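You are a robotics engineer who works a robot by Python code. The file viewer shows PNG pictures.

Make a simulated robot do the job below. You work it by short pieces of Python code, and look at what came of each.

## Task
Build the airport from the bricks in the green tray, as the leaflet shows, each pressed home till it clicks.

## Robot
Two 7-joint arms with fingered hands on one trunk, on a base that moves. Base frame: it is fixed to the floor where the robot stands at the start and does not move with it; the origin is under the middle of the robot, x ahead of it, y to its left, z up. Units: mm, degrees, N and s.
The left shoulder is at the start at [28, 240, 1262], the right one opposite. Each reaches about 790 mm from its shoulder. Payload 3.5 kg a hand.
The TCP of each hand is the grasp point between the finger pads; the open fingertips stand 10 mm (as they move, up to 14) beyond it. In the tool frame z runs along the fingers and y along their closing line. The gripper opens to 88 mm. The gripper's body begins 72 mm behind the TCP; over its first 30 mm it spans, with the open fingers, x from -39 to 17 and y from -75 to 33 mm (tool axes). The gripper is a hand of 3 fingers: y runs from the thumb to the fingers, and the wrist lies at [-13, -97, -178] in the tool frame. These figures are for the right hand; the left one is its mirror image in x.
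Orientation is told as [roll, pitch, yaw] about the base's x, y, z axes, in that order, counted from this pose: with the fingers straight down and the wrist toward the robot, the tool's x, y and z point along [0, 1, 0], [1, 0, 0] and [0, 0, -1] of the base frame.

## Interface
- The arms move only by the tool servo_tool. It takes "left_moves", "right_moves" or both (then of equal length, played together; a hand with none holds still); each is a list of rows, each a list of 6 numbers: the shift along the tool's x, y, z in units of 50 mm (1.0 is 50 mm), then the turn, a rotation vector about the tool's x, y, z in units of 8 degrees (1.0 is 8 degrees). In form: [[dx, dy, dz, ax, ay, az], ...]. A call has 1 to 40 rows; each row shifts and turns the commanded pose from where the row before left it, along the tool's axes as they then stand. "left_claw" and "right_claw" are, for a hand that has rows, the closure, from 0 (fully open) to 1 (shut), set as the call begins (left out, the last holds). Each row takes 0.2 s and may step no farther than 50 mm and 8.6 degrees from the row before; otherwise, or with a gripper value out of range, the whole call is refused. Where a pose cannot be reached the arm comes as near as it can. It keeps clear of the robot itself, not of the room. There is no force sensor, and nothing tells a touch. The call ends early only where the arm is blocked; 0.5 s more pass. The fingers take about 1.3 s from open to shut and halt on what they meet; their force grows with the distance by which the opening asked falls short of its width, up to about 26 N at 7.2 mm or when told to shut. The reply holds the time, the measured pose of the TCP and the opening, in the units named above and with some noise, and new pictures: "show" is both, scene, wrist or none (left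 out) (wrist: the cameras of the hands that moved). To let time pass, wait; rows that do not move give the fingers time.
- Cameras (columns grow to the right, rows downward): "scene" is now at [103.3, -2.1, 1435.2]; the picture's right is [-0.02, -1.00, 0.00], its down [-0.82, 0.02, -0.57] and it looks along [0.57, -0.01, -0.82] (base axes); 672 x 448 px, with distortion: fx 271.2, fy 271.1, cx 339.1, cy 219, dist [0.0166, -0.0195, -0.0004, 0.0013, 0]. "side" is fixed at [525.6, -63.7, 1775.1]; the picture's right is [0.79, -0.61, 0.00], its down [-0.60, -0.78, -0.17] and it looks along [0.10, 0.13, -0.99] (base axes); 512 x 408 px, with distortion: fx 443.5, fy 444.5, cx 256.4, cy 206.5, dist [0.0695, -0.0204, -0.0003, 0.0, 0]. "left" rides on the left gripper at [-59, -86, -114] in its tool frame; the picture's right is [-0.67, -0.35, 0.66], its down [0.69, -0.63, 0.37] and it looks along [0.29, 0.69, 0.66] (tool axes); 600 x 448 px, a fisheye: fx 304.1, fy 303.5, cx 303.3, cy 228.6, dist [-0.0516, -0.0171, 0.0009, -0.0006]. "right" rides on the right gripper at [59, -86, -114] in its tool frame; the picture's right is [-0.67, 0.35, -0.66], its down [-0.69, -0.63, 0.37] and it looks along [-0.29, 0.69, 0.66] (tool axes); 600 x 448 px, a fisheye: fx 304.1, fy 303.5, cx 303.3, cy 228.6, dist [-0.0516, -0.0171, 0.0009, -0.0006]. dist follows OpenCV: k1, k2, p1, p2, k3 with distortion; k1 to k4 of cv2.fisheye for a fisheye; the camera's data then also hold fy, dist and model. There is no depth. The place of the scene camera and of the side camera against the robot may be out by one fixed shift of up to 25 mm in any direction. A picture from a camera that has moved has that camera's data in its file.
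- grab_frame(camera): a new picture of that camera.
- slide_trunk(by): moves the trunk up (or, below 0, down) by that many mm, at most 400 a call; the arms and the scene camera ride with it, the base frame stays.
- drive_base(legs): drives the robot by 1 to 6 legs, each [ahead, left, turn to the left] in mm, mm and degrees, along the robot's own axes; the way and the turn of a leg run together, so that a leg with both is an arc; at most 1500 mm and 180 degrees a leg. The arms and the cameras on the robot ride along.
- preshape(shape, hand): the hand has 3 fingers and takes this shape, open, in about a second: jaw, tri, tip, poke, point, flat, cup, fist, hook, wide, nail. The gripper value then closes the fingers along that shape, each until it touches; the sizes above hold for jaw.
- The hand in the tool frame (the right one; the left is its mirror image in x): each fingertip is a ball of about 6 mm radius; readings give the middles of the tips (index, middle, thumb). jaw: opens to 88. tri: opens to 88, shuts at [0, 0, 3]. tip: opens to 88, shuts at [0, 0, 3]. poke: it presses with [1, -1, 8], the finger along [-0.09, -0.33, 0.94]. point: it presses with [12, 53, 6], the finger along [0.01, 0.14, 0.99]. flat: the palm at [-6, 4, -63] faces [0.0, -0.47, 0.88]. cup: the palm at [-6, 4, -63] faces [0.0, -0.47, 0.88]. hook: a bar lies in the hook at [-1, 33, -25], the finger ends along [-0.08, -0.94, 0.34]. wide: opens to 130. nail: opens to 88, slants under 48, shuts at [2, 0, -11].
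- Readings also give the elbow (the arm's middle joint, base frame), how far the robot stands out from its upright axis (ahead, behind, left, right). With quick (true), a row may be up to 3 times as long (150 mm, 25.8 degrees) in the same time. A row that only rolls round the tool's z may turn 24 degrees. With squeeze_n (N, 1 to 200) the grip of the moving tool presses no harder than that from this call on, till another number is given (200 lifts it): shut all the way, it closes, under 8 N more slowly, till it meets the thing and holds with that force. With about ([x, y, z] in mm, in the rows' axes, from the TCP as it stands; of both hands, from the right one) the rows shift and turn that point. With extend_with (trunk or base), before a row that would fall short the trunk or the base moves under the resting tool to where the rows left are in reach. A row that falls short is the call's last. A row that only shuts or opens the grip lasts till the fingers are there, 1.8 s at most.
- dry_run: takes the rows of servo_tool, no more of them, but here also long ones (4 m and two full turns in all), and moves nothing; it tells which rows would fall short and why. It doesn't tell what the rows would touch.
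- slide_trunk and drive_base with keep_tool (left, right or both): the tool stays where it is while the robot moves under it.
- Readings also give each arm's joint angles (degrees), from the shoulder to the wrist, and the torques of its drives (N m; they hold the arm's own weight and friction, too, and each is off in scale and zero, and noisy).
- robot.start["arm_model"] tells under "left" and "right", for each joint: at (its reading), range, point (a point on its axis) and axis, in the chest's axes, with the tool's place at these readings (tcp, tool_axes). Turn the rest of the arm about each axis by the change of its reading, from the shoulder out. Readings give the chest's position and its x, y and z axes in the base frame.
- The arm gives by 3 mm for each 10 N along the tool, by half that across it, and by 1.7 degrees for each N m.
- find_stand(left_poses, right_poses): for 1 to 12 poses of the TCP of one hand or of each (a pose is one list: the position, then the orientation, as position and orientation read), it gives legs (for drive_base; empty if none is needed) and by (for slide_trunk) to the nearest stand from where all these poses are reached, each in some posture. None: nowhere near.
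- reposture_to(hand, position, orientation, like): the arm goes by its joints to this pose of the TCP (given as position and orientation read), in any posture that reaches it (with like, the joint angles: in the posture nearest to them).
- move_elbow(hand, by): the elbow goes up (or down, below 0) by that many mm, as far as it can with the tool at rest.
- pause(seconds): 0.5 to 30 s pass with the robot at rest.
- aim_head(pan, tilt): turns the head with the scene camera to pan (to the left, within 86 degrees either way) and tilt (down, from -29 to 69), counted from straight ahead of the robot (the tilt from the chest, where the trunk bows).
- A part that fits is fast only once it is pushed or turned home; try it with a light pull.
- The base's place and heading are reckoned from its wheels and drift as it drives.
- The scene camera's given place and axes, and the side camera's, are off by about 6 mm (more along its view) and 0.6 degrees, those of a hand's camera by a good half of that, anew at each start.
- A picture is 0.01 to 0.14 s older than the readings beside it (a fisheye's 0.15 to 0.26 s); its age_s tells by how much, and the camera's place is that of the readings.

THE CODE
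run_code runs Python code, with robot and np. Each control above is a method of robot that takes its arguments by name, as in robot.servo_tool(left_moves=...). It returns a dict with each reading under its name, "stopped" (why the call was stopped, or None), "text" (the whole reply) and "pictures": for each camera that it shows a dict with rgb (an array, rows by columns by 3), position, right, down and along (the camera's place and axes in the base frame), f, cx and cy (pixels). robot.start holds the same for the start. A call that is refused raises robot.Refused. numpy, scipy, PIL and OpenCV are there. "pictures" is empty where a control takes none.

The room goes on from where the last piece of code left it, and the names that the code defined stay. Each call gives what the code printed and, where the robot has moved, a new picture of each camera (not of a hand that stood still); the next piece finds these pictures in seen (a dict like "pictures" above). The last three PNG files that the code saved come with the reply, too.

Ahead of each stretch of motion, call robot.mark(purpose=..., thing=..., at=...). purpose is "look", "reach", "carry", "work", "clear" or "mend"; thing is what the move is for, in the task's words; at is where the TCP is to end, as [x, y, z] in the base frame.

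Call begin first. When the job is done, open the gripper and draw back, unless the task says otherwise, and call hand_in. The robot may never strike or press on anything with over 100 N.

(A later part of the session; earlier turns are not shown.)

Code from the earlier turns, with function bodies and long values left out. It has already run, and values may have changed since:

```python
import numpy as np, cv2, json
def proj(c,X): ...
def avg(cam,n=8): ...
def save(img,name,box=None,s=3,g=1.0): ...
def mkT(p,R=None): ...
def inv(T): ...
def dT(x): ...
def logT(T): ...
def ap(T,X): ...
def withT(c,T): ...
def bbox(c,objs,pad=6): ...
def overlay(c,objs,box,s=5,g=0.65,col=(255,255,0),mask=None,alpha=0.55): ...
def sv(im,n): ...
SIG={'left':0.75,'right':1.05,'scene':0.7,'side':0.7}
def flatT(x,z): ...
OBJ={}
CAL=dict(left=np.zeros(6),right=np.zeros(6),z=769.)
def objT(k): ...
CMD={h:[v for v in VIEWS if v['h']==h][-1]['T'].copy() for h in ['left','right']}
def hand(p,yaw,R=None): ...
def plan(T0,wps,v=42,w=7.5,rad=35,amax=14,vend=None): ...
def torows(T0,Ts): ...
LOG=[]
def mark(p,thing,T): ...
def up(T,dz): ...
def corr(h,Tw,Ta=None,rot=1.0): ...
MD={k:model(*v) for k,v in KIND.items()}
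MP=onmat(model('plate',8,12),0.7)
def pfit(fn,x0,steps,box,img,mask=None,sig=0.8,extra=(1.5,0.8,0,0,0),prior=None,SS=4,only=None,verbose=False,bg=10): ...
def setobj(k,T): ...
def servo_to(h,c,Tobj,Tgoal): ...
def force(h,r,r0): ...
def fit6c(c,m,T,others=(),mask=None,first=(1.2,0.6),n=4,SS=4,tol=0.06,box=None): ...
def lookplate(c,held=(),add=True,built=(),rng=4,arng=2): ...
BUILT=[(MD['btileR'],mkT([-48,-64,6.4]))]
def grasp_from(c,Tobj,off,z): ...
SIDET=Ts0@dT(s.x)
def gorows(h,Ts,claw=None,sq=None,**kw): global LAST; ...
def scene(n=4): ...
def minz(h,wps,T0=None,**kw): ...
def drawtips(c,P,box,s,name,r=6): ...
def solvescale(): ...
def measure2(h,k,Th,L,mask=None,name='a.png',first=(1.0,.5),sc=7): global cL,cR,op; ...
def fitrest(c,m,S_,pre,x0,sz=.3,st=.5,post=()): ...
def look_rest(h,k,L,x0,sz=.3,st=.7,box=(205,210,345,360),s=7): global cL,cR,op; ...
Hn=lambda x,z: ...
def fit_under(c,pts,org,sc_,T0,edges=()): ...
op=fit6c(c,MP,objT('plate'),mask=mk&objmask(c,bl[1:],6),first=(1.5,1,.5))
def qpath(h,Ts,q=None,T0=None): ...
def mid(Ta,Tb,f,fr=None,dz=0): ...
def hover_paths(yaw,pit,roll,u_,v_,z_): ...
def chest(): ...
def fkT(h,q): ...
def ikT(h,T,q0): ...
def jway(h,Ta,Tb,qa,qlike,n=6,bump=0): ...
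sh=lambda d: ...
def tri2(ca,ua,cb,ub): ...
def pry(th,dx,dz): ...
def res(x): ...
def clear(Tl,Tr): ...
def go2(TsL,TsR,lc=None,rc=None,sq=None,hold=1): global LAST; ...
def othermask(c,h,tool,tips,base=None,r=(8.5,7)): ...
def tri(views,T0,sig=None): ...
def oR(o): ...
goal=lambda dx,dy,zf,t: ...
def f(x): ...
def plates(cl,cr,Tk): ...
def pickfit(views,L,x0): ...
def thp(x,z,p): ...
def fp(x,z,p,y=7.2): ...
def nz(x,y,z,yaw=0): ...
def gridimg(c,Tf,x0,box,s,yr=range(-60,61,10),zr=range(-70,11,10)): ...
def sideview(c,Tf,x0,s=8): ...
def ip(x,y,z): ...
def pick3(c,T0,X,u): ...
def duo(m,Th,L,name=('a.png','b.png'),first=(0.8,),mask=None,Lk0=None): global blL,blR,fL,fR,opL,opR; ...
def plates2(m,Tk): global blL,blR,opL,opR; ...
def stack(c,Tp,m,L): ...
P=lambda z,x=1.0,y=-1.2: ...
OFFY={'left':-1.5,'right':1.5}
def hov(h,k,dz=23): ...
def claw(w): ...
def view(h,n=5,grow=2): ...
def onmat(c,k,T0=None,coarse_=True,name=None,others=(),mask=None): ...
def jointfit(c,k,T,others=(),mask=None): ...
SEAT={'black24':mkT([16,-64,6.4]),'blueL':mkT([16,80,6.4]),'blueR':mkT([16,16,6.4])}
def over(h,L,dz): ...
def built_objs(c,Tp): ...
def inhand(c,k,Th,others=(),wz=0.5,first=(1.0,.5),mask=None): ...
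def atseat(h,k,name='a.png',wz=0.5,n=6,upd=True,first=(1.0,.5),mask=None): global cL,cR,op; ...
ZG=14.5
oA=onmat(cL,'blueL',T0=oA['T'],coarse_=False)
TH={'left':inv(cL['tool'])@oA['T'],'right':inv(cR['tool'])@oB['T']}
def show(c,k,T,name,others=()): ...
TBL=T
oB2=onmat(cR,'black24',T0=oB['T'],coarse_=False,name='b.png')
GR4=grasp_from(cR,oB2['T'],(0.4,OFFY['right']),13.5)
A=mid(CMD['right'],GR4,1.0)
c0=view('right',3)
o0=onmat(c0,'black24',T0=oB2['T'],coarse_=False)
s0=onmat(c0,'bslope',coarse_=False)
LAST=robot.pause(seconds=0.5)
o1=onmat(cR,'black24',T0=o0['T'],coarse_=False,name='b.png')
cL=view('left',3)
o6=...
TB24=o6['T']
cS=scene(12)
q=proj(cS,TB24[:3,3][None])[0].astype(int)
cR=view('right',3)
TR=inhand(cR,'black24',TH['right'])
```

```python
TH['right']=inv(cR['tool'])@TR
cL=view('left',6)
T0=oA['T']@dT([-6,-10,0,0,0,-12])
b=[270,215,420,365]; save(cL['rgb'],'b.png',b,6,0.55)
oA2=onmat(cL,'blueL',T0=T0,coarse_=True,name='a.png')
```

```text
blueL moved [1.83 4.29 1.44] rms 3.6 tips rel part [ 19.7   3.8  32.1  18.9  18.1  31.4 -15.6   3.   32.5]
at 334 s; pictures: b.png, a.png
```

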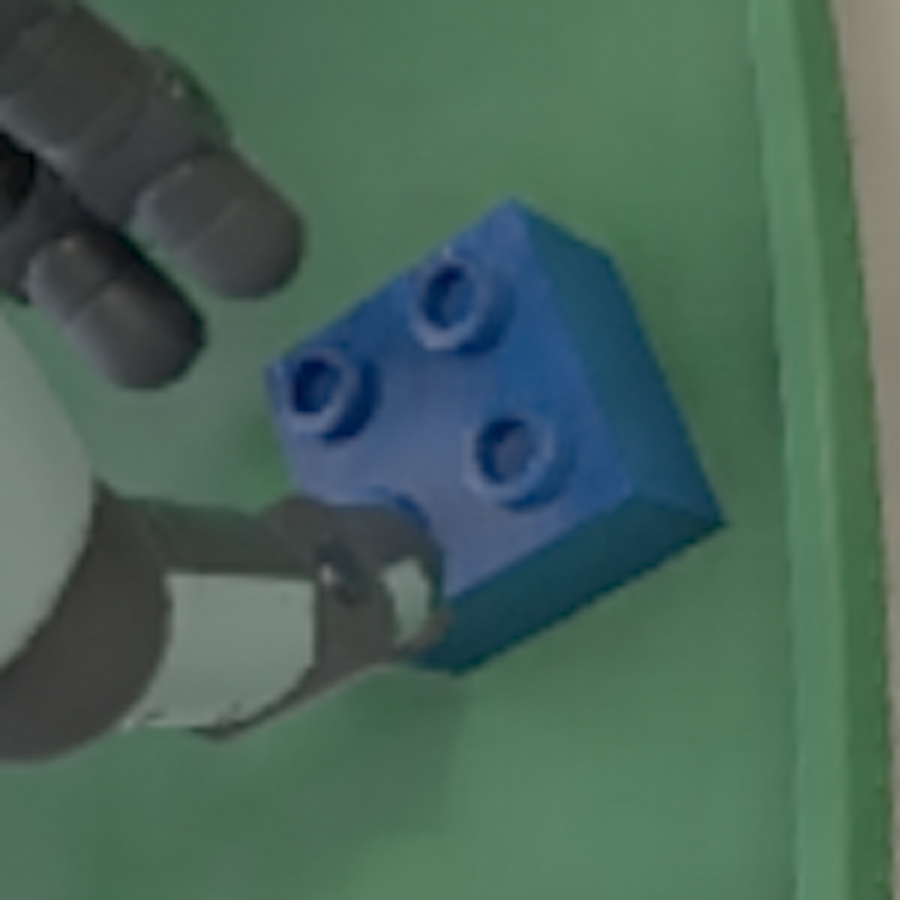

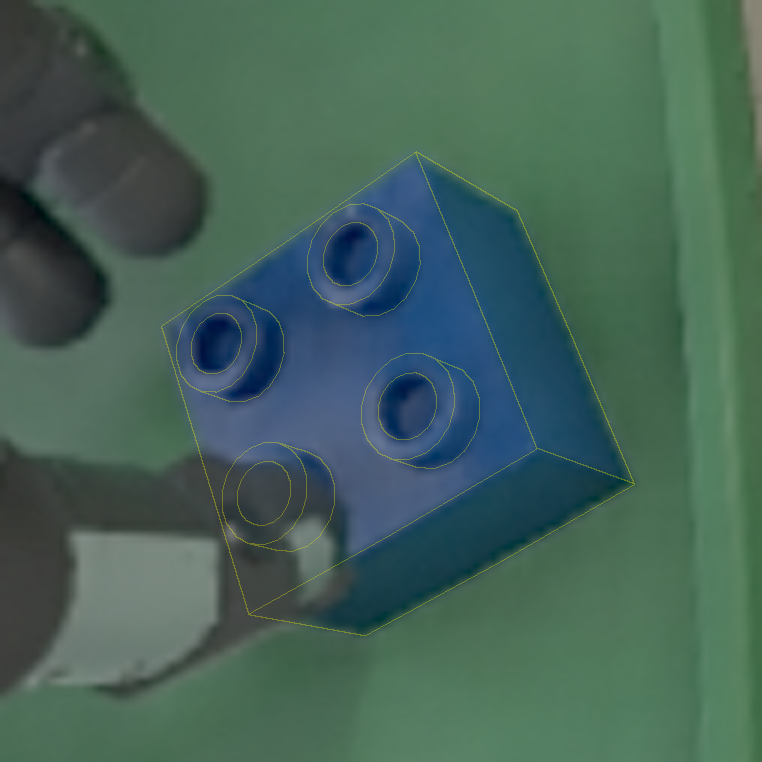

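```python
GL4=grasp_from(cL,oA2['T'],(0.4,-1.2),14.0)
A=GL4.copy(); A[2,3]=CMD['left'][2,3]+2
HR_=up(over('right',SEAT['black24'],9.5),-3.0)
WR=[up(CMD['right'],26),up(mid(CMD['right'],HR_,0.85),30),HR_]
mark('carry','black 2x4 brick',HR_)
TsL=[mid(CMD['left'],A,0.45),A,A,up(GL4,14),up(GL4,5),GL4]
r=go2(TsL,plan(CMD['right'],WR,rad=25,vend=10),lc=claw(46),hold=2)
c,T,S_=atseat('right','black24')
cL=view('left'); oA2=onmat(cL,'blueL',T0=oA2['T'],coarse_=False,name='b.png')
```

```text
left t 337.7 stop None pos [386.7, 210.0, 779.5] err [-0.56 -2.26 -0.9 ] w 44.0 elb [210.2, 282.8, 1222.6] q [67.2, 102.9, -125.3, 117.0, -6.3, 22.0, 35.1]
right t 337.7 stop None pos [908.5, -69.4, 797.5] err [-1.56 -1.73  3.84] w 50.6 elb [786.3, -375.9, 1098.0] q [78.4, 33.6, -91.1, 78.6, 57.5, -66.2, 106.9]
 plate search [-0.5  0.5  1. ] [871.24 -16.53 766.65  -0.11  -0.07  21.38] rms 3.59
 in hand: fit vs before [ 0.37 -0.56 -1.03 -1.06 -0.09 -0.17] rms 2.6
 rel seat [-0.76 -1.3   9.6  -0.83 -0.19 -0.56] | by hold [-0.76 -1.02 10.11  0.23 -0.1  -0.39]
  blueL moved [ 0.25 -0.73  0.04] rms 4.5 tips rel part [ 29.3  -5.1  10.1  29.2   8.7   9.3 -29.8  -0.4   9.9]
at 338 s; pictures: scene, right, left, side, a.png, b.png
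```

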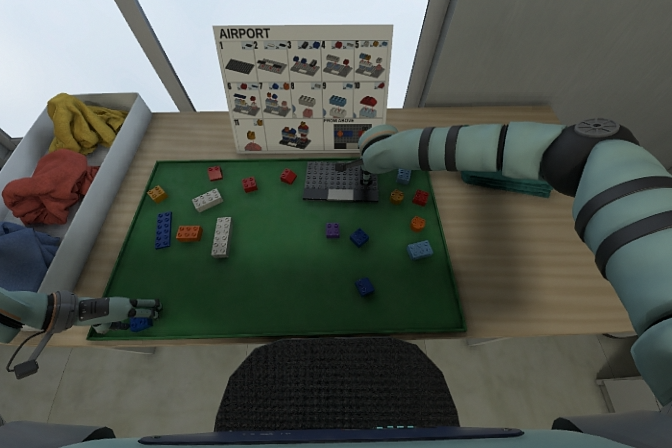

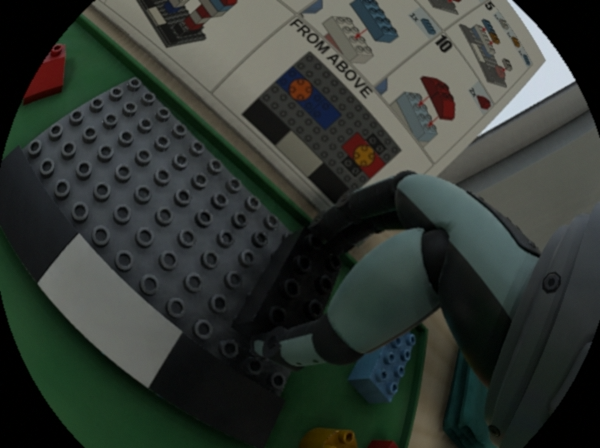

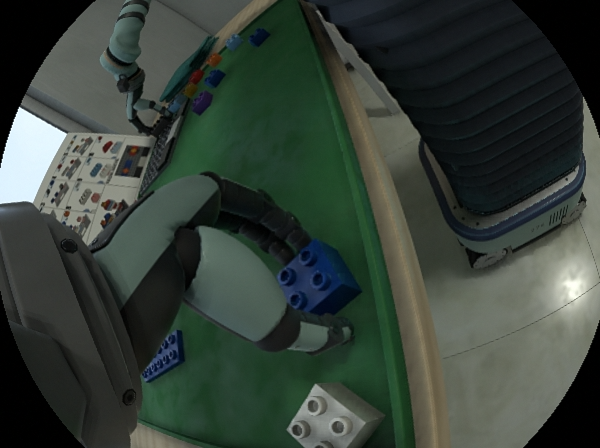

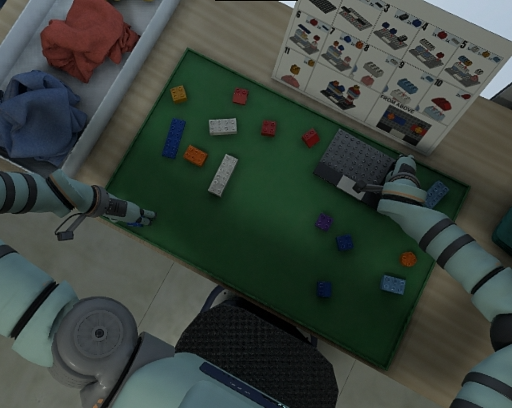

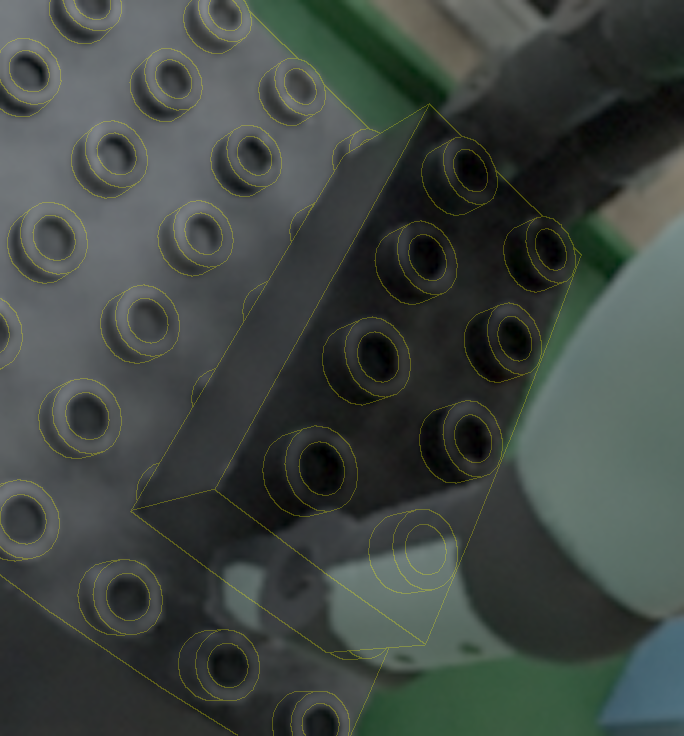

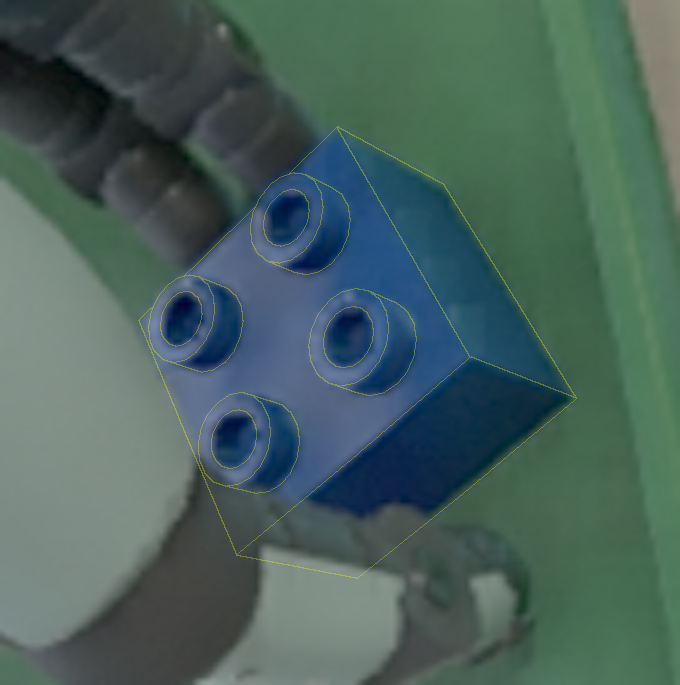

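```python
setobj('plate',flatT(np.array([871.3,-16.1,21.35]),CAL['z']))
TH['right']=inv(c['tool'])@mid(T,c['tool']@inv(cR['tool'])@T,0.5)
T=op['T']@SEAT['black24']@dT([-0.76,-1.15,9.85,-0.3,-0.15,-0.48]); TH['right']=inv(c['tool'])@T
Z=lambda z:servo_to('right',c,T,S_@mkT([0,0,z]))
GL5=CMD['left']@mkT([-1.0,0,-1.0])
r0=LAST; mark('carry','black 2x4 brick',Z(2))
r=go2([GL5]*5,[Z(8.5),Z(7),Z(5),Z(3),Z(1.5)],lc=claw(14),sq=10,hold=2); print(force('right',r,r0),r['left_fingertips'])
c,T,S_=atseat('right','black24',upd=False)
cL=view('left'); oA2=onmat(cL,'blueL',T0=oA2['T'],coarse_=False,name='b.png'); o6=fit6c(cL,MD['blueL'],oA2['T'],first=(0.6,)); print(logT(inv(oA2['T'])@o6['T']),o6['rms'])
```

```text
left t 339.2 stop None pos [384.2, 209.6, 781.7] err [-2.37 -1.94  0.29] w 19.9 elb [210.6, 286.1, 1224.3] q [67.5, 103.4, -125.5, 117.2, -7.0, 22.5, 35.4]
right t 339.2 stop None pos [909.1, -68.4, 789.8] err [-1.31 -2.    4.48] w 51.7 elb [782.3, -374.7, 1097.1] q [77.6, 32.9, -91.0, 76.9, 56.4, -64.3, 105.7]
[ 1.4  -0.36  3.  ] [[-5.5, 16.5, 2.8], [8.9, 16.6, 2.8], [0.6, -17.1, 3.0]]
 PLATE MOVED [-0.95  0.61 -0.33 -0.13 -0.03  0.8 ]
 plate search [-1.   0.5  1. ] [870.19 -15.88 765.73  -0.12  -0.05  22.15] rms 3.54
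 in hand: fit vs before [ 0.55 -0.24 -0.35 -0.51  0.2   1.02] rms 2.5
 rel seat [ 1.01 -0.78  2.35 -0.31 -0.01  0.25] | by hold [ 0.58 -0.63  2.52  0.2  -0.21 -0.77]
  blueL moved [ 0.01  0.9  -0.32] rms 4.3 tips rel part [ 16.6  -8.6  12.8  16.6   5.8  12.8 -17.1  -2.7  12.6]
[-0.33  0.37 -0.39  0.63  1.71  0.24] 3.6449095269698004
at 344 s; pictures: scene, right, left, side, a.png, b.png
```

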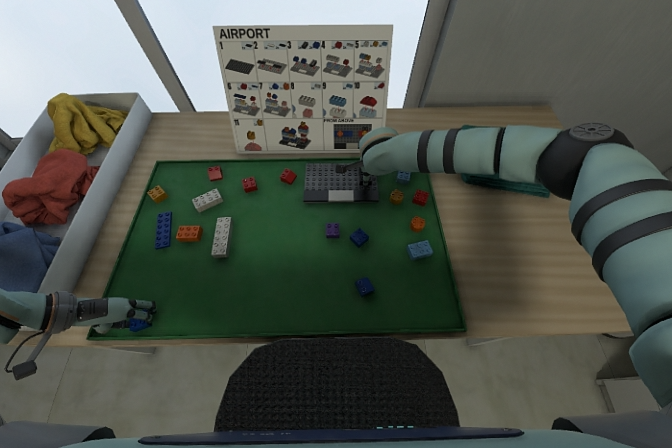

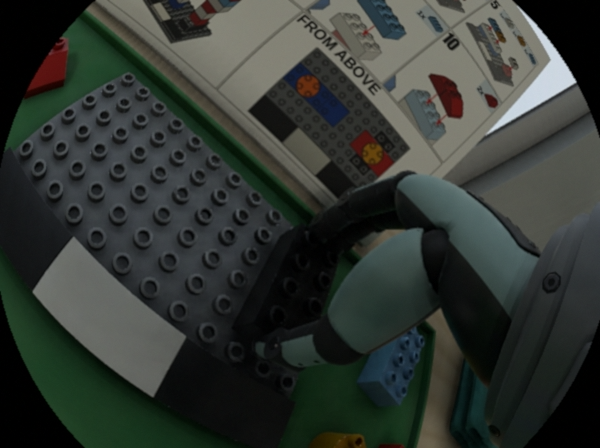

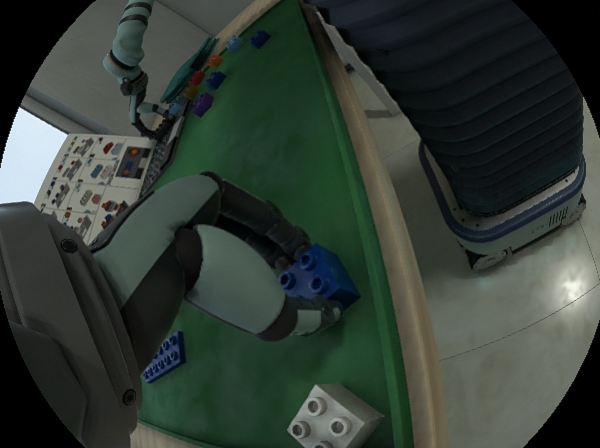

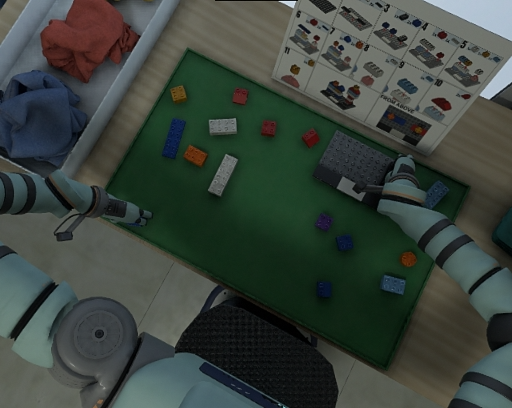

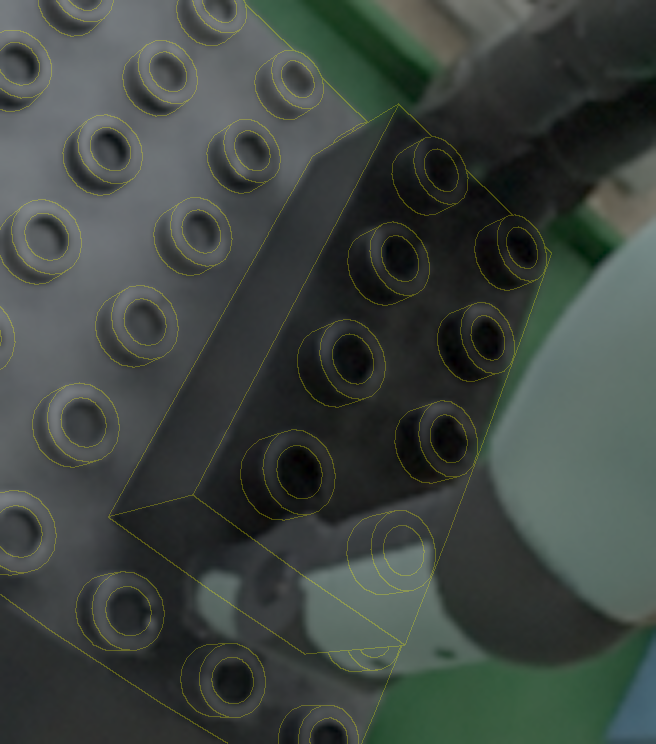

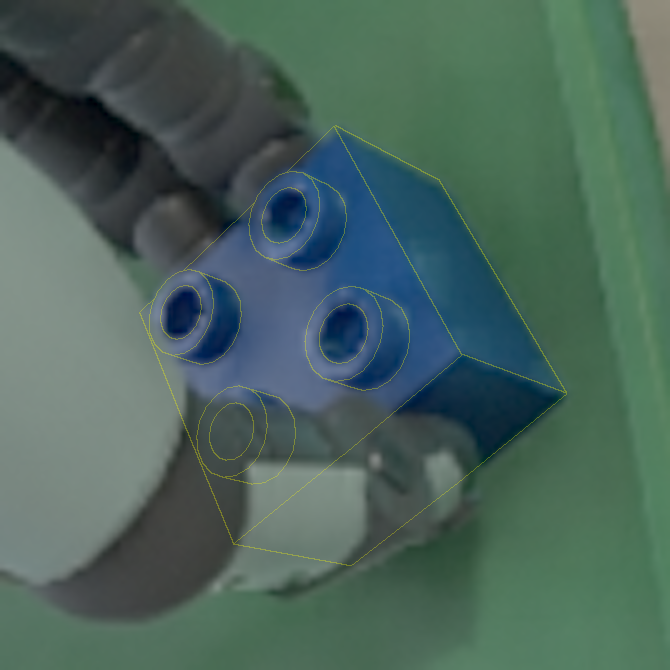

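```python
def height(c,k,Tp,z0=1.5,name=None,L=None):
    """fit only height and tilt of a part that sits on its studs"""
    m=MD[k]; L=SEAT[k] if L is None else L; S_=Tp@L; h=c['h']
    allb=sorted([(mm,l,False) for mm,l in BUILT if not np.allclose(l,L)]+[(m,L,True)],key=lambda b:(round(b[1][2,3]),-np.linalg.norm(ap(Tp,b[1][:3,3])-c['position'])))
    i=[b[2] for b in allb].index(True); pre=[(MP,Tp)]+[(b[0],Tp@b[1]) for b in allb[:i]]; post=[(b[0],Tp@b[1]) for b in allb[i+1:]]
    box=bbox(c,[(m,S_@mkT([0,0,z0]))],10); Lh=8*max(m['nx'],m['ny']); ax=np.degrees(.4/(8*m['ny'])); ay=np.degrees(.4/(8*m['nx']))
    o=pfit(lambda x:(c,pre+[(m,S_@dT(x))]+post),[0,0,z0,0,0,0],[.3,.3,.4,ax*1.3,ay*1.3,np.degrees(.4/Lh)],box,c['rgb'],c['mask'],SIG[h],(1.5,1,.5,0,0,0),only=[len(pre)],prior=([0,0,z0,0,0,0],[.03,.03,4,4,4,.2]))
    print(' on seat',o['x'],'rms',round(o['rms'],2))
    if name:
        b=bbox(c,[(m,S_)],22); sv(overlay(c,pre+[(m,S_)]+post,b,int(900/max(b[2]-b[0],b[3]-b[1])),alpha=.22,g=0.5),name)
    return o
c=view('right',3,1); op=lookplate(c,[(MD['black24'],c['tool']@TH['right'])],built=BUILT,add=False); height(c,'black24',op['T'],3)
T0=CMD['right'].copy(); mark('work','black 2x4 brick',up(T0,-9))
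r=gorows('right',[up(T0,-3),up(T0,-6),up(T0,-9),up(T0,-9),up(T0,-9)]); print(force('right',r,r0))
c=view('right',4,1); op=lookplate(c,[(MD['black24'],c['tool']@TH['right'])],built=BUILT,add=False); height(c,'black24',op['T'],1,name='a.png')
print('by hold',logT(inv(op['T']@SEAT['black24'])@c['tool']@TH['right']))
```

```text
PLATE MOVED [-2.68  1.1  -0.32 -0.12 -0.06  2.23]
 plate search [-2.5  1.   2.5] [867.3  -15.87 765.74  -0.11  -0.09  24.38] rms 3.67
 on seat [-0.   -0.06  3.27  0.54  0.57  0.02] rms 3.01
right t 348.4 stop None pos [910.0, -68.5, 784.6] err [-0.41 -2.1   8.28] w 51.3 tips [[4.6, 30.7, 3.6], [-8.8, 31.7, 3.0], [-1.3, -33.5, 1.9]] tq [8.35, 1.69, -0.4, 0.48, 0.95, -0.05, -0.12]
[ 2.2  -0.22  8.99]
 plate search [0.5 0.5 0.5] [867.27 -15.9  766.41  -0.06  -0.04  24.48] rms 3.6
 on seat [-0.02 -0.12  2.2   4.32  0.66 -0.06] rms 2.61
by hold [ 0.29 -3.33 -3.38  0.05  0.07 -3.08]
at 348 s; pictures: scene, right, side, a.png
```

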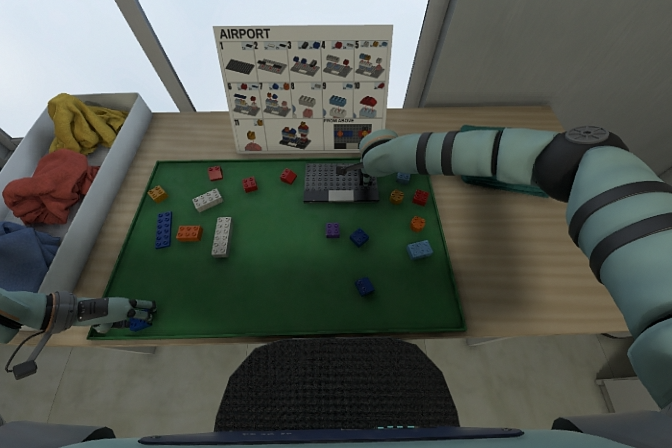

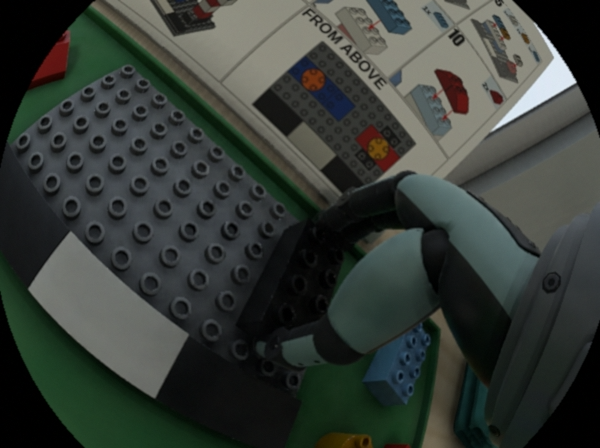

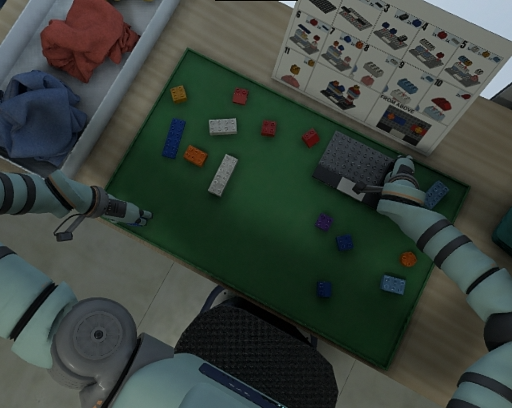

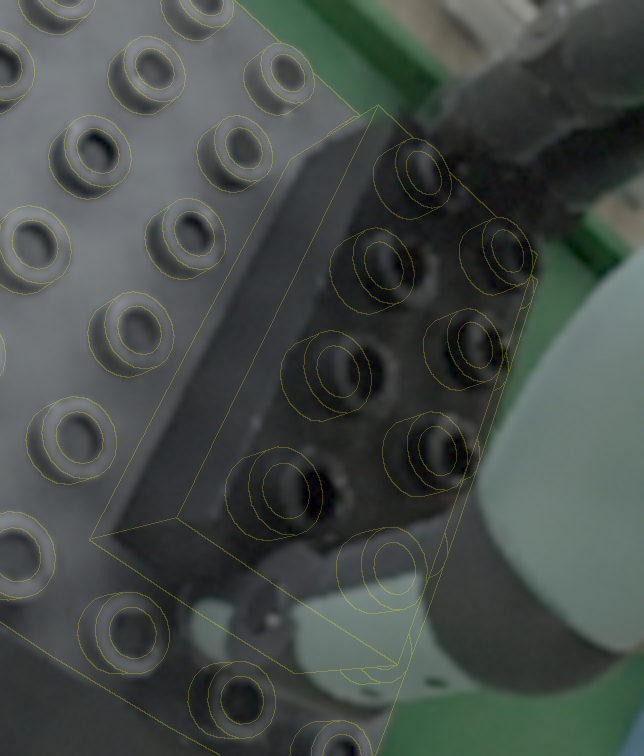

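```python
S_=op['T']@SEAT['black24']; cc=c
setobj('plate',op['T'])
Pz=lambda z:corr('right',S_@hand([0.5,1.2,z],0),Ta=cc['tool']@mkT([0,0,0]))
off=CMD['right'][2,3]-cc['tool'][2,3]; print(off)
def Pz(z):
    T=S_@hand([0.5,1.2,z],0); T=hand(T[:3,3]+[0.9,2.0,-3.3],logT(S_)[5]); return T
TH['left']=inv(cL['tool'])@oA2['T']@dT([-0.15,0.2,-0.2,0.4,1.2,0.1])
HL_=over('left',SEAT['blueL'],11)
W,qb,e=jway('left',up(CMD['left'],48),up(HL_,30),np.array(LAST['left_joint angles']),np.array([75,30,-90,85,55,-65,110.]),n=6,bump=30)
TsL=plan(CMD['left'],[up(CMD['left'],48)]+W+[HL_],rad=25,vend=10)
def hov(h,k,dz=23,ny=None):
    s=-1 if h=='left' else 1; L=16*MD[k]['nx']; T=objT(k)
    return hand(ap(T,[0.4,s*1.15,ZG+dz]),OBJ[k][2]+s*np.degrees(2.3/(L+2)))
HR_=up(hov('right','blueR',26),-2)
TsR=[Pz(z) for z in (45,44,43,41,37,31,25,20,19,19,27,42)]+plan(Pz(42),[Pz(62),up(HR_,14),HR_],rad=20)
print(len(TsL),len(TsR),minz('left',[up(CMD['left'],48)]+W+[HL_]),min(clear(a_,b_) for a_,b_ in zip(TsL,TsR)))
rr=robot.dry_run(left_moves=torows(CMD['left'],TsL)); assert 'every row is in reach' in rr['text'],rr['text']
T0=CMD['right'].copy(); T1=up(T0,4.5)
mark('clear','black 2x4 brick',Pz(46))
gorows('right',[T1])
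gorows('right',[up(T1,0.5),up(T1,3),mid(T1,Pz(46),0.6),Pz(46)],claw=claw(74))
mark('work','black 2x4 brick',Pz(19))
r=go2(TsL,TsR,rc=0.92,hold=2)
cL=view('left',6,1); cR=view('right',5)
save(cL['rgb'],'a.png',None,2,0.6)
```

```text
-8.184570598300297
20 22 [16. 38. 53. 56. 58. 62. 64. 67. 69. 71. 71. 71. 69. 66. 62. 58. 49. 32. 23.] 15.759116754928229
right t 349.0 stop None pos [910.4, -68.4, 786.1] err [-0.01 -2.    5.28] w 51.3 tips [[4.6, 30.7, 3.6], [-8.8, 31.7, 3.0], [-1.3, -33.5, 1.9]] tq [10.53, 2.19, 0.49, 0.96, 0.67, -0.11, -0.08]
right t 350.8 stop None pos [908.5, -65.6, 817.7] err [-0.66 -1.43  2.11] w 73.4 tips [[4.9, 43.5, 2.4], [-9.5, 43.4, 3.3], [0.0, -43.4, 2.5]] tq [14.74, 2.76, 2.16, -0.26, -0.1, -0.14, -0.07]
left t 356.5 stop None pos [847.3, 58.6, 799.6] err [-2.6  -1.89  0.31] w 17.6 elb [566.9, 139.5, 1174.1] q [98.3, 26.1, -121.3, 78.5, 62.1, -47.1, 120.1]
right t 356.5 stop None pos [729.9, -121.5, 809.5] err [-1.39 -0.98  4.94] w 6.3 elb [793.6, -458.4, 1115.5] q [76.1, 49.5, -97.2, 118.5, 41.3, -52.9, 83.6]
at 356 s; pictures: scene, right, left, side, a.png
```

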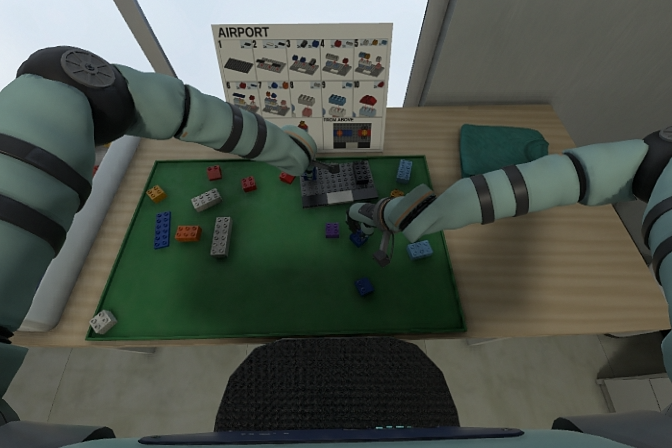

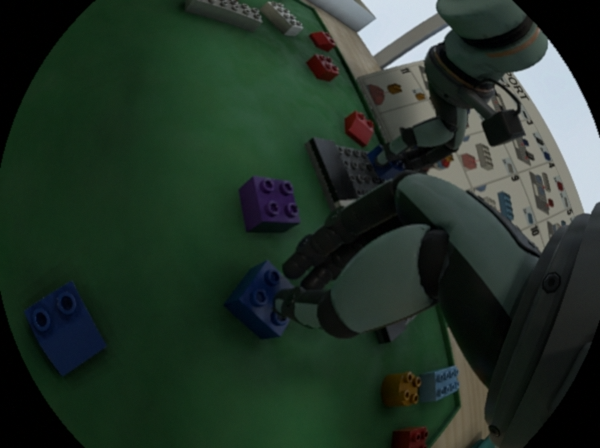

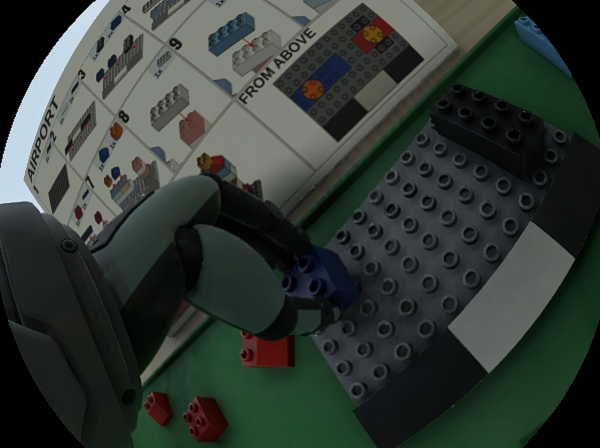

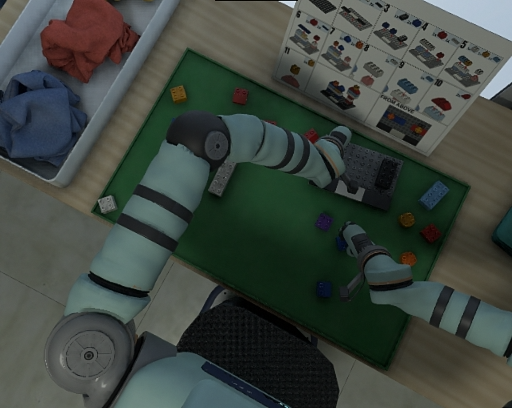

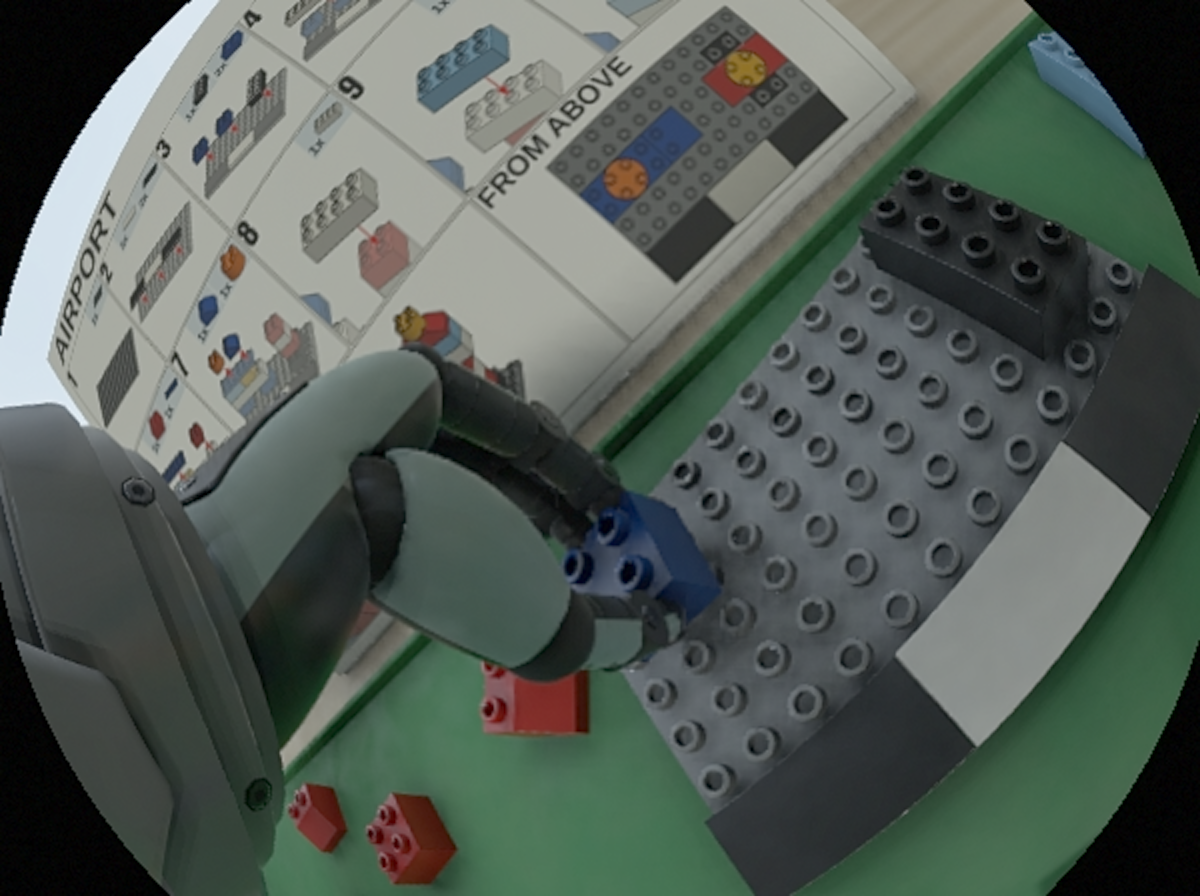

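```python
op=lookplate(cL,[(MD['blueL'],cL['tool']@TH['left']),(MD['black24'],objT('plate')@SEAT['black24'])],built=BUILT,add=False,rng=14,arng=7)
op=lookplate(cL,[(MD['blueL'],cL['tool']@TH['left']),(MD['black24'],objT('plate')@SEAT['black24'])],built=BUILT,add=False)
height(cL,'black24',op['T'],1,name='b.png')
T=inhand(cL,'blueL',TH['left'],built_objs(cL,op['T'])); S_=op['T']@SEAT['blueL']; print(logT(inv(S_)@T)); show(cL,'blueL',T,'a.png',built_objs(cL,op['T']))
print(ap(inv(T)@cL['tool'],LAST['left_fingertips']))
oB=onmat(cR,'blueR',coarse_=False,name='c.png')
```

```text
PLATE MOVED [ 9.13 12.49 -1.01  0.11 -0.01  7.97]
 plate search [ 8.5  12.5   7.75] [870.4   -0.75 765.05   0.11   0.01  32.46] rms 5.02
 plate search [-0.5   0.5   0.25] [870.38  -0.77 765.1    0.07  -0.02  32.45] rms 4.68
 on seat [ 0.01  0.    1.6   5.05 -0.13 -0.  ] rms 6.16
 in hand: fit vs before [ 0.11 -0.38 -2.09 -6.71  1.34 -0.1 ] rms 3.8
[ -3.51 -15.03  10.77  -6.62   2.06  -8.05]
[[ 15.03  -8.6   12.72]
 [ 16.33   5.29  13.67]
 [-16.6   -4.49  12.12]]
  blueR moved [ 0.53 -0.15 -0.52] rms 2.9 tips rel part [  7.8   9.5  40.2   8.5  -4.9  41.2 -11.3   2.1  41.5]
at 356 s; pictures: b.png, a.png, c.png
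```

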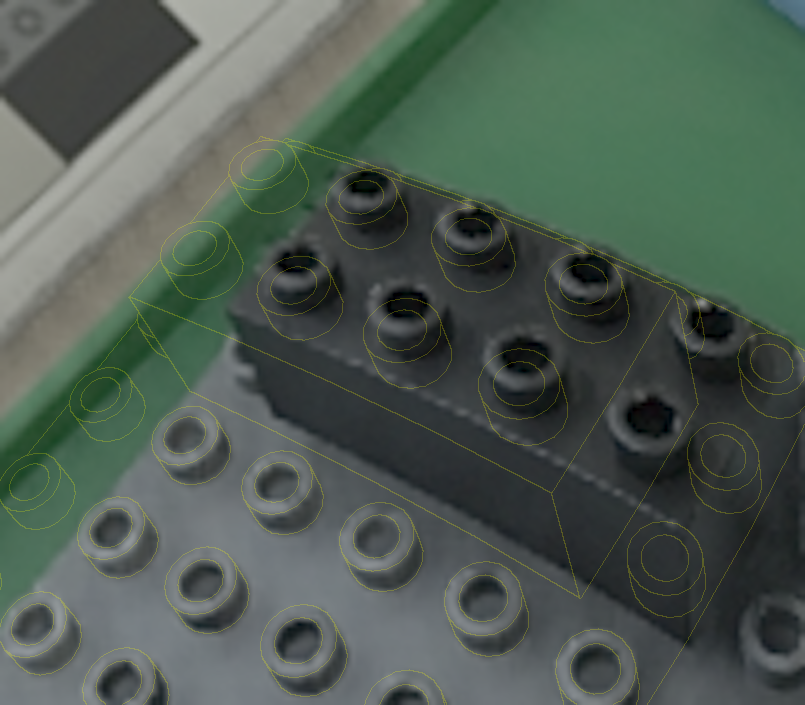

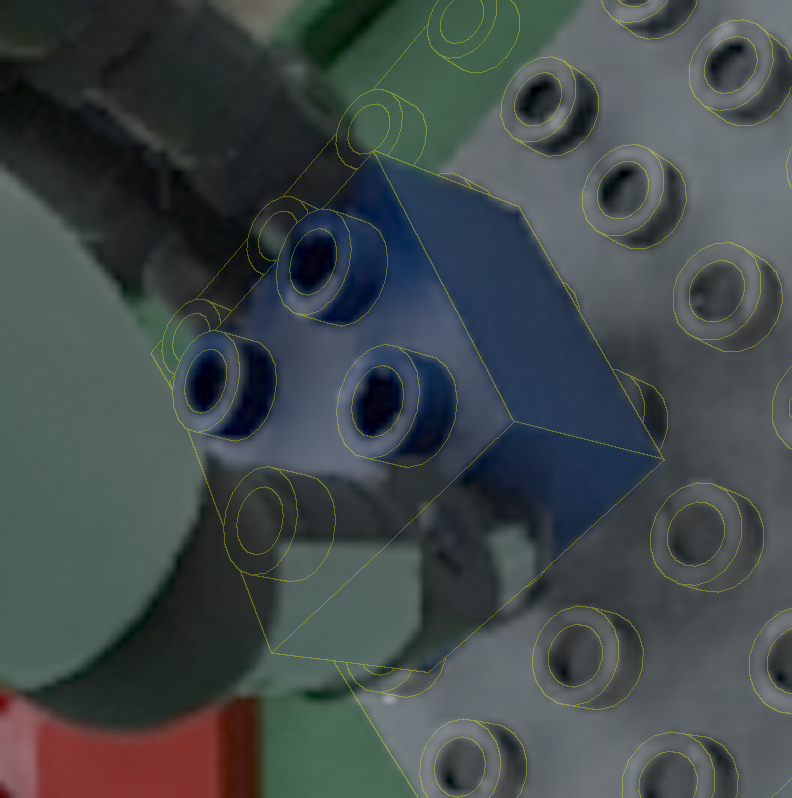

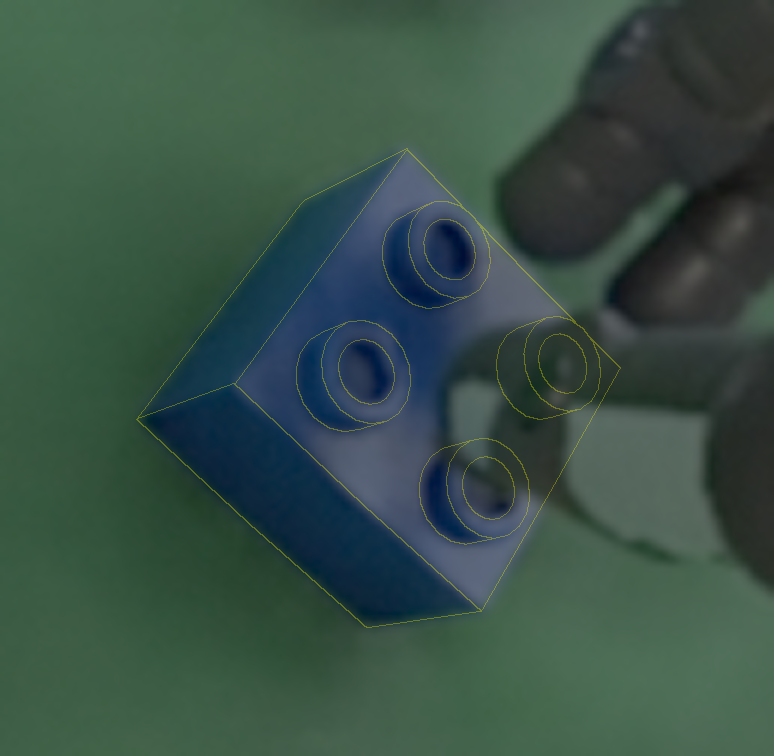

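```python
setobj('plate',op['T']@mkT([-16,0,0]))
op=lookplate(cL,[(MD['blueL'],cL['tool']@TH['left']),(MD['black24'],objT('plate')@SEAT['black24'])],built=BUILT,add=False)
o_=height(cL,'black24',op['T'],1,name='b.png')
o6=fit6c(cL,MD['black24'],op['T']@SEAT['black24']@dT(o_['x']),others=built_objs(cL,op['T']),first=(0.6,)); print(logT(inv(op['T']@SEAT['black24'])@o6['T']),o6['rms'])
T=inhand(cL,'blueL',TH['left'],built_objs(cL,op['T'])); S_=op['T']@SEAT['blueL']; print(logT(inv(S_)@T))
sv(overlay(cL,built_objs(cL,op['T'])+[(MD['blueL'],T)],[280,60,600,448],3,alpha=.25,g=0.55),'a.png')
cS=withT(avg('side',12),SIDET); q=proj(cS,op['T'][:3,3][None])[0].astype(int); save(cS['rgb'],'c.png',[q[0]-75,q[1]-60,q[0]+95,q[1]+70],6,0.55)
```

```text
plate search [0.  1.  0.5] [856.88  -9.35 765.09   0.09   0.    32.46] rms 4.18
 on seat [ 0.01 -0.04  1.36  5.37  0.22 -0.04] rms 4.11
[ 0.95 -0.95  0.27  4.87 -0.31  0.25] 3.9954367013352563
 in hand: fit vs before [ 0.15 -0.33 -2.14 -6.66  1.34 -0.09] rms 3.6
[ 12.52 -15.01  10.72  -6.6    2.03  -8.05]
at 356 s; pictures: b.png, a.png, c.png
```

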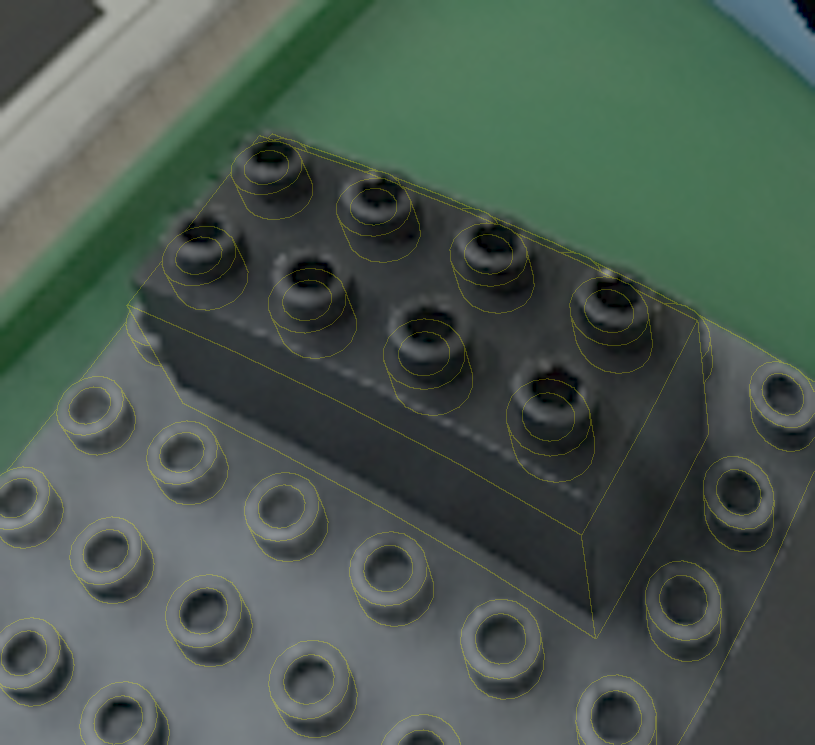

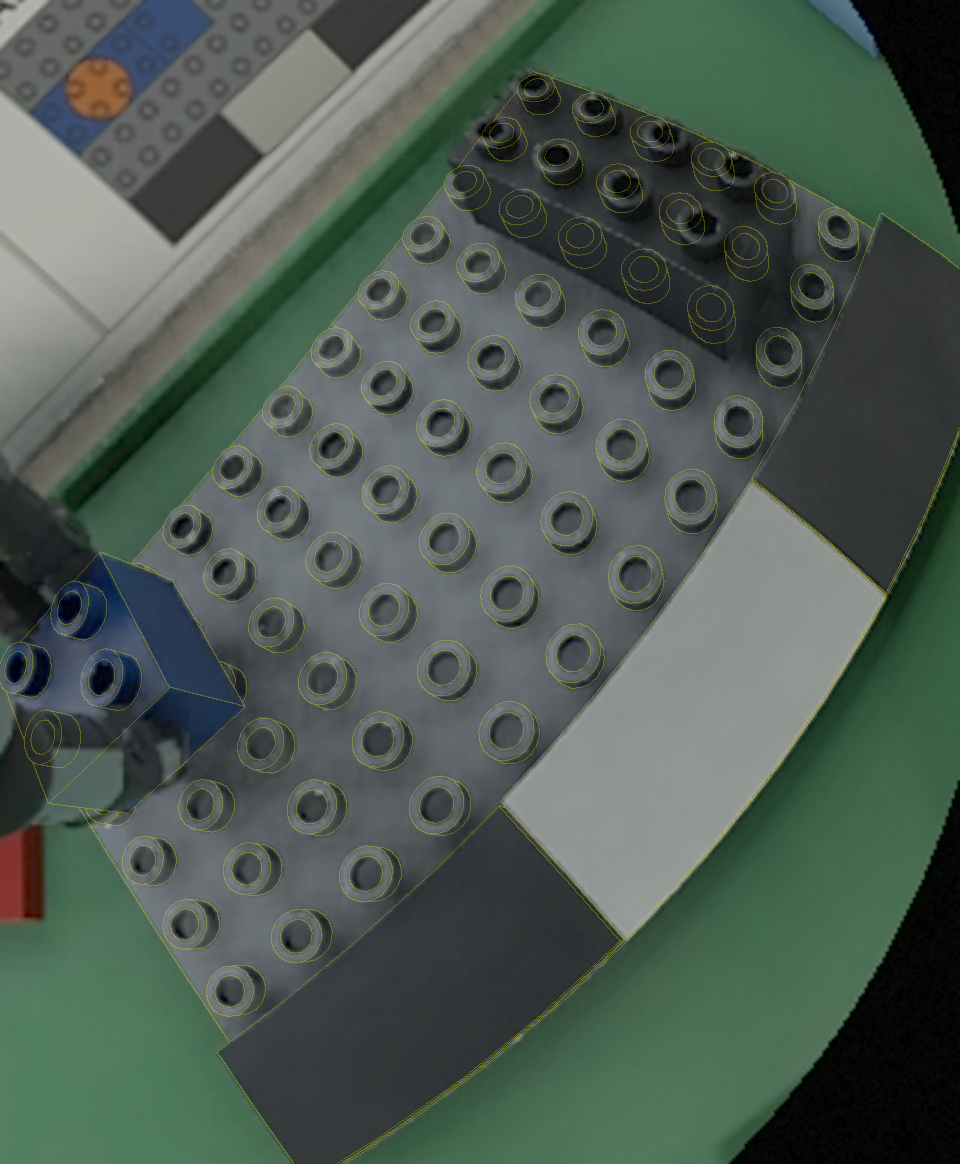

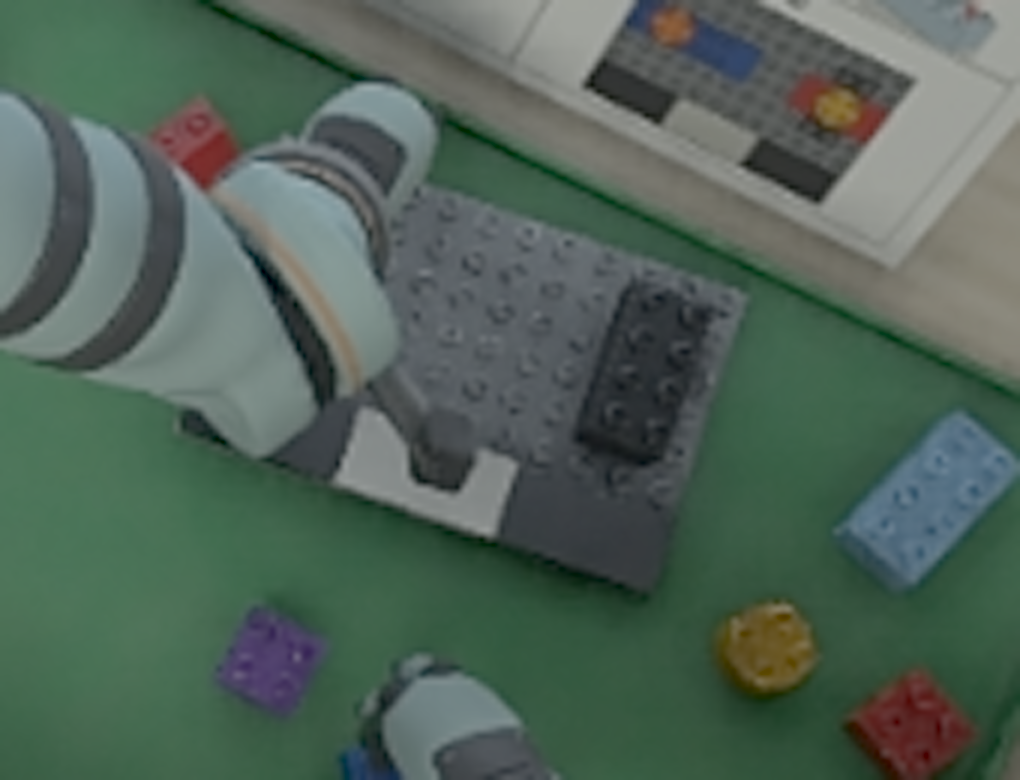

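```python
BUILT.append((MD['black24'],SEAT['black24']))
TH['left']=inv(cL['tool'])@T
Tc=servo_to('left',cL,T,S_@mkT([0,0,9.5]))
def grasp(c,k,To,z=None,dy=0):
    s=-1 if c['h']=='left' else 1; L=16*MD[k]['nx']
    return corr(c['h'],To@hand([0.4,s*1.15+dy,ZG if z is None else z],s*np.degrees(2.3/(L+2))),Ta=c['tool'])
GR_=grasp(cR,'blueR',oB['T'],14.5)
A=GR_.copy(); A[2,3]=CMD['right'][2,3]-1
mark('carry','blue 2x2 brick',Tc)
TsL=plan(CMD['left'],[mid(CMD['left'],Tc,0.5,dz=3),Tc],amax=7)
r=go2(TsL,[mid(CMD['right'],A,0.6),A,up(GR_,20),up(GR_,10),up(GR_,3),GR_],rc=claw(45),hold=2)
cR=view('right'); c,T,S_=atseat('left','blueL')
oB=onmat(cR,'blueR',T0=oB['T'],coarse_=False,name='b.png')
```

```text
left t 358.3 stop None pos [831.4, 62.0, 797.8] err [-0.81 -2.76  0.1 ] w 17.5 elb [578.4, 114.6, 1181.2] q [99.7, 22.1, -122.9, 79.2, 70.2, -61.3, 128.5]
right t 358.3 stop None pos [733.7, -123.6, 778.2] err [ 0.23 -3.56  2.77] w 43.9 elb [784.8, -458.4, 1095.3] q [72.4, 47.5, -97.8, 114.2, 36.4, -50.6, 83.4]
 plate search [ 2.   -2.    0.25] [858.74 -10.71 766.97   0.02   0.03  32.49] rms 4.64
 in hand: fit vs before [ 0.7   0.8  -1.14  0.04  0.48 -0.22] rms 4.2
 rel seat [ 0.83  1.59  7.23  0.16  0.37 -0.04] | by hold [ 0.59  1.17  7.8   0.12 -0.12  0.18]
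  blueR moved [-1.88  0.34  0.64] rms 3.2 tips rel part [ 28.6   4.9   9.3  30.6  -8.5   9.5 -29.4  -4.    8.9]
at 358 s; pictures: scene, right, left, side, a.png, b.png
```

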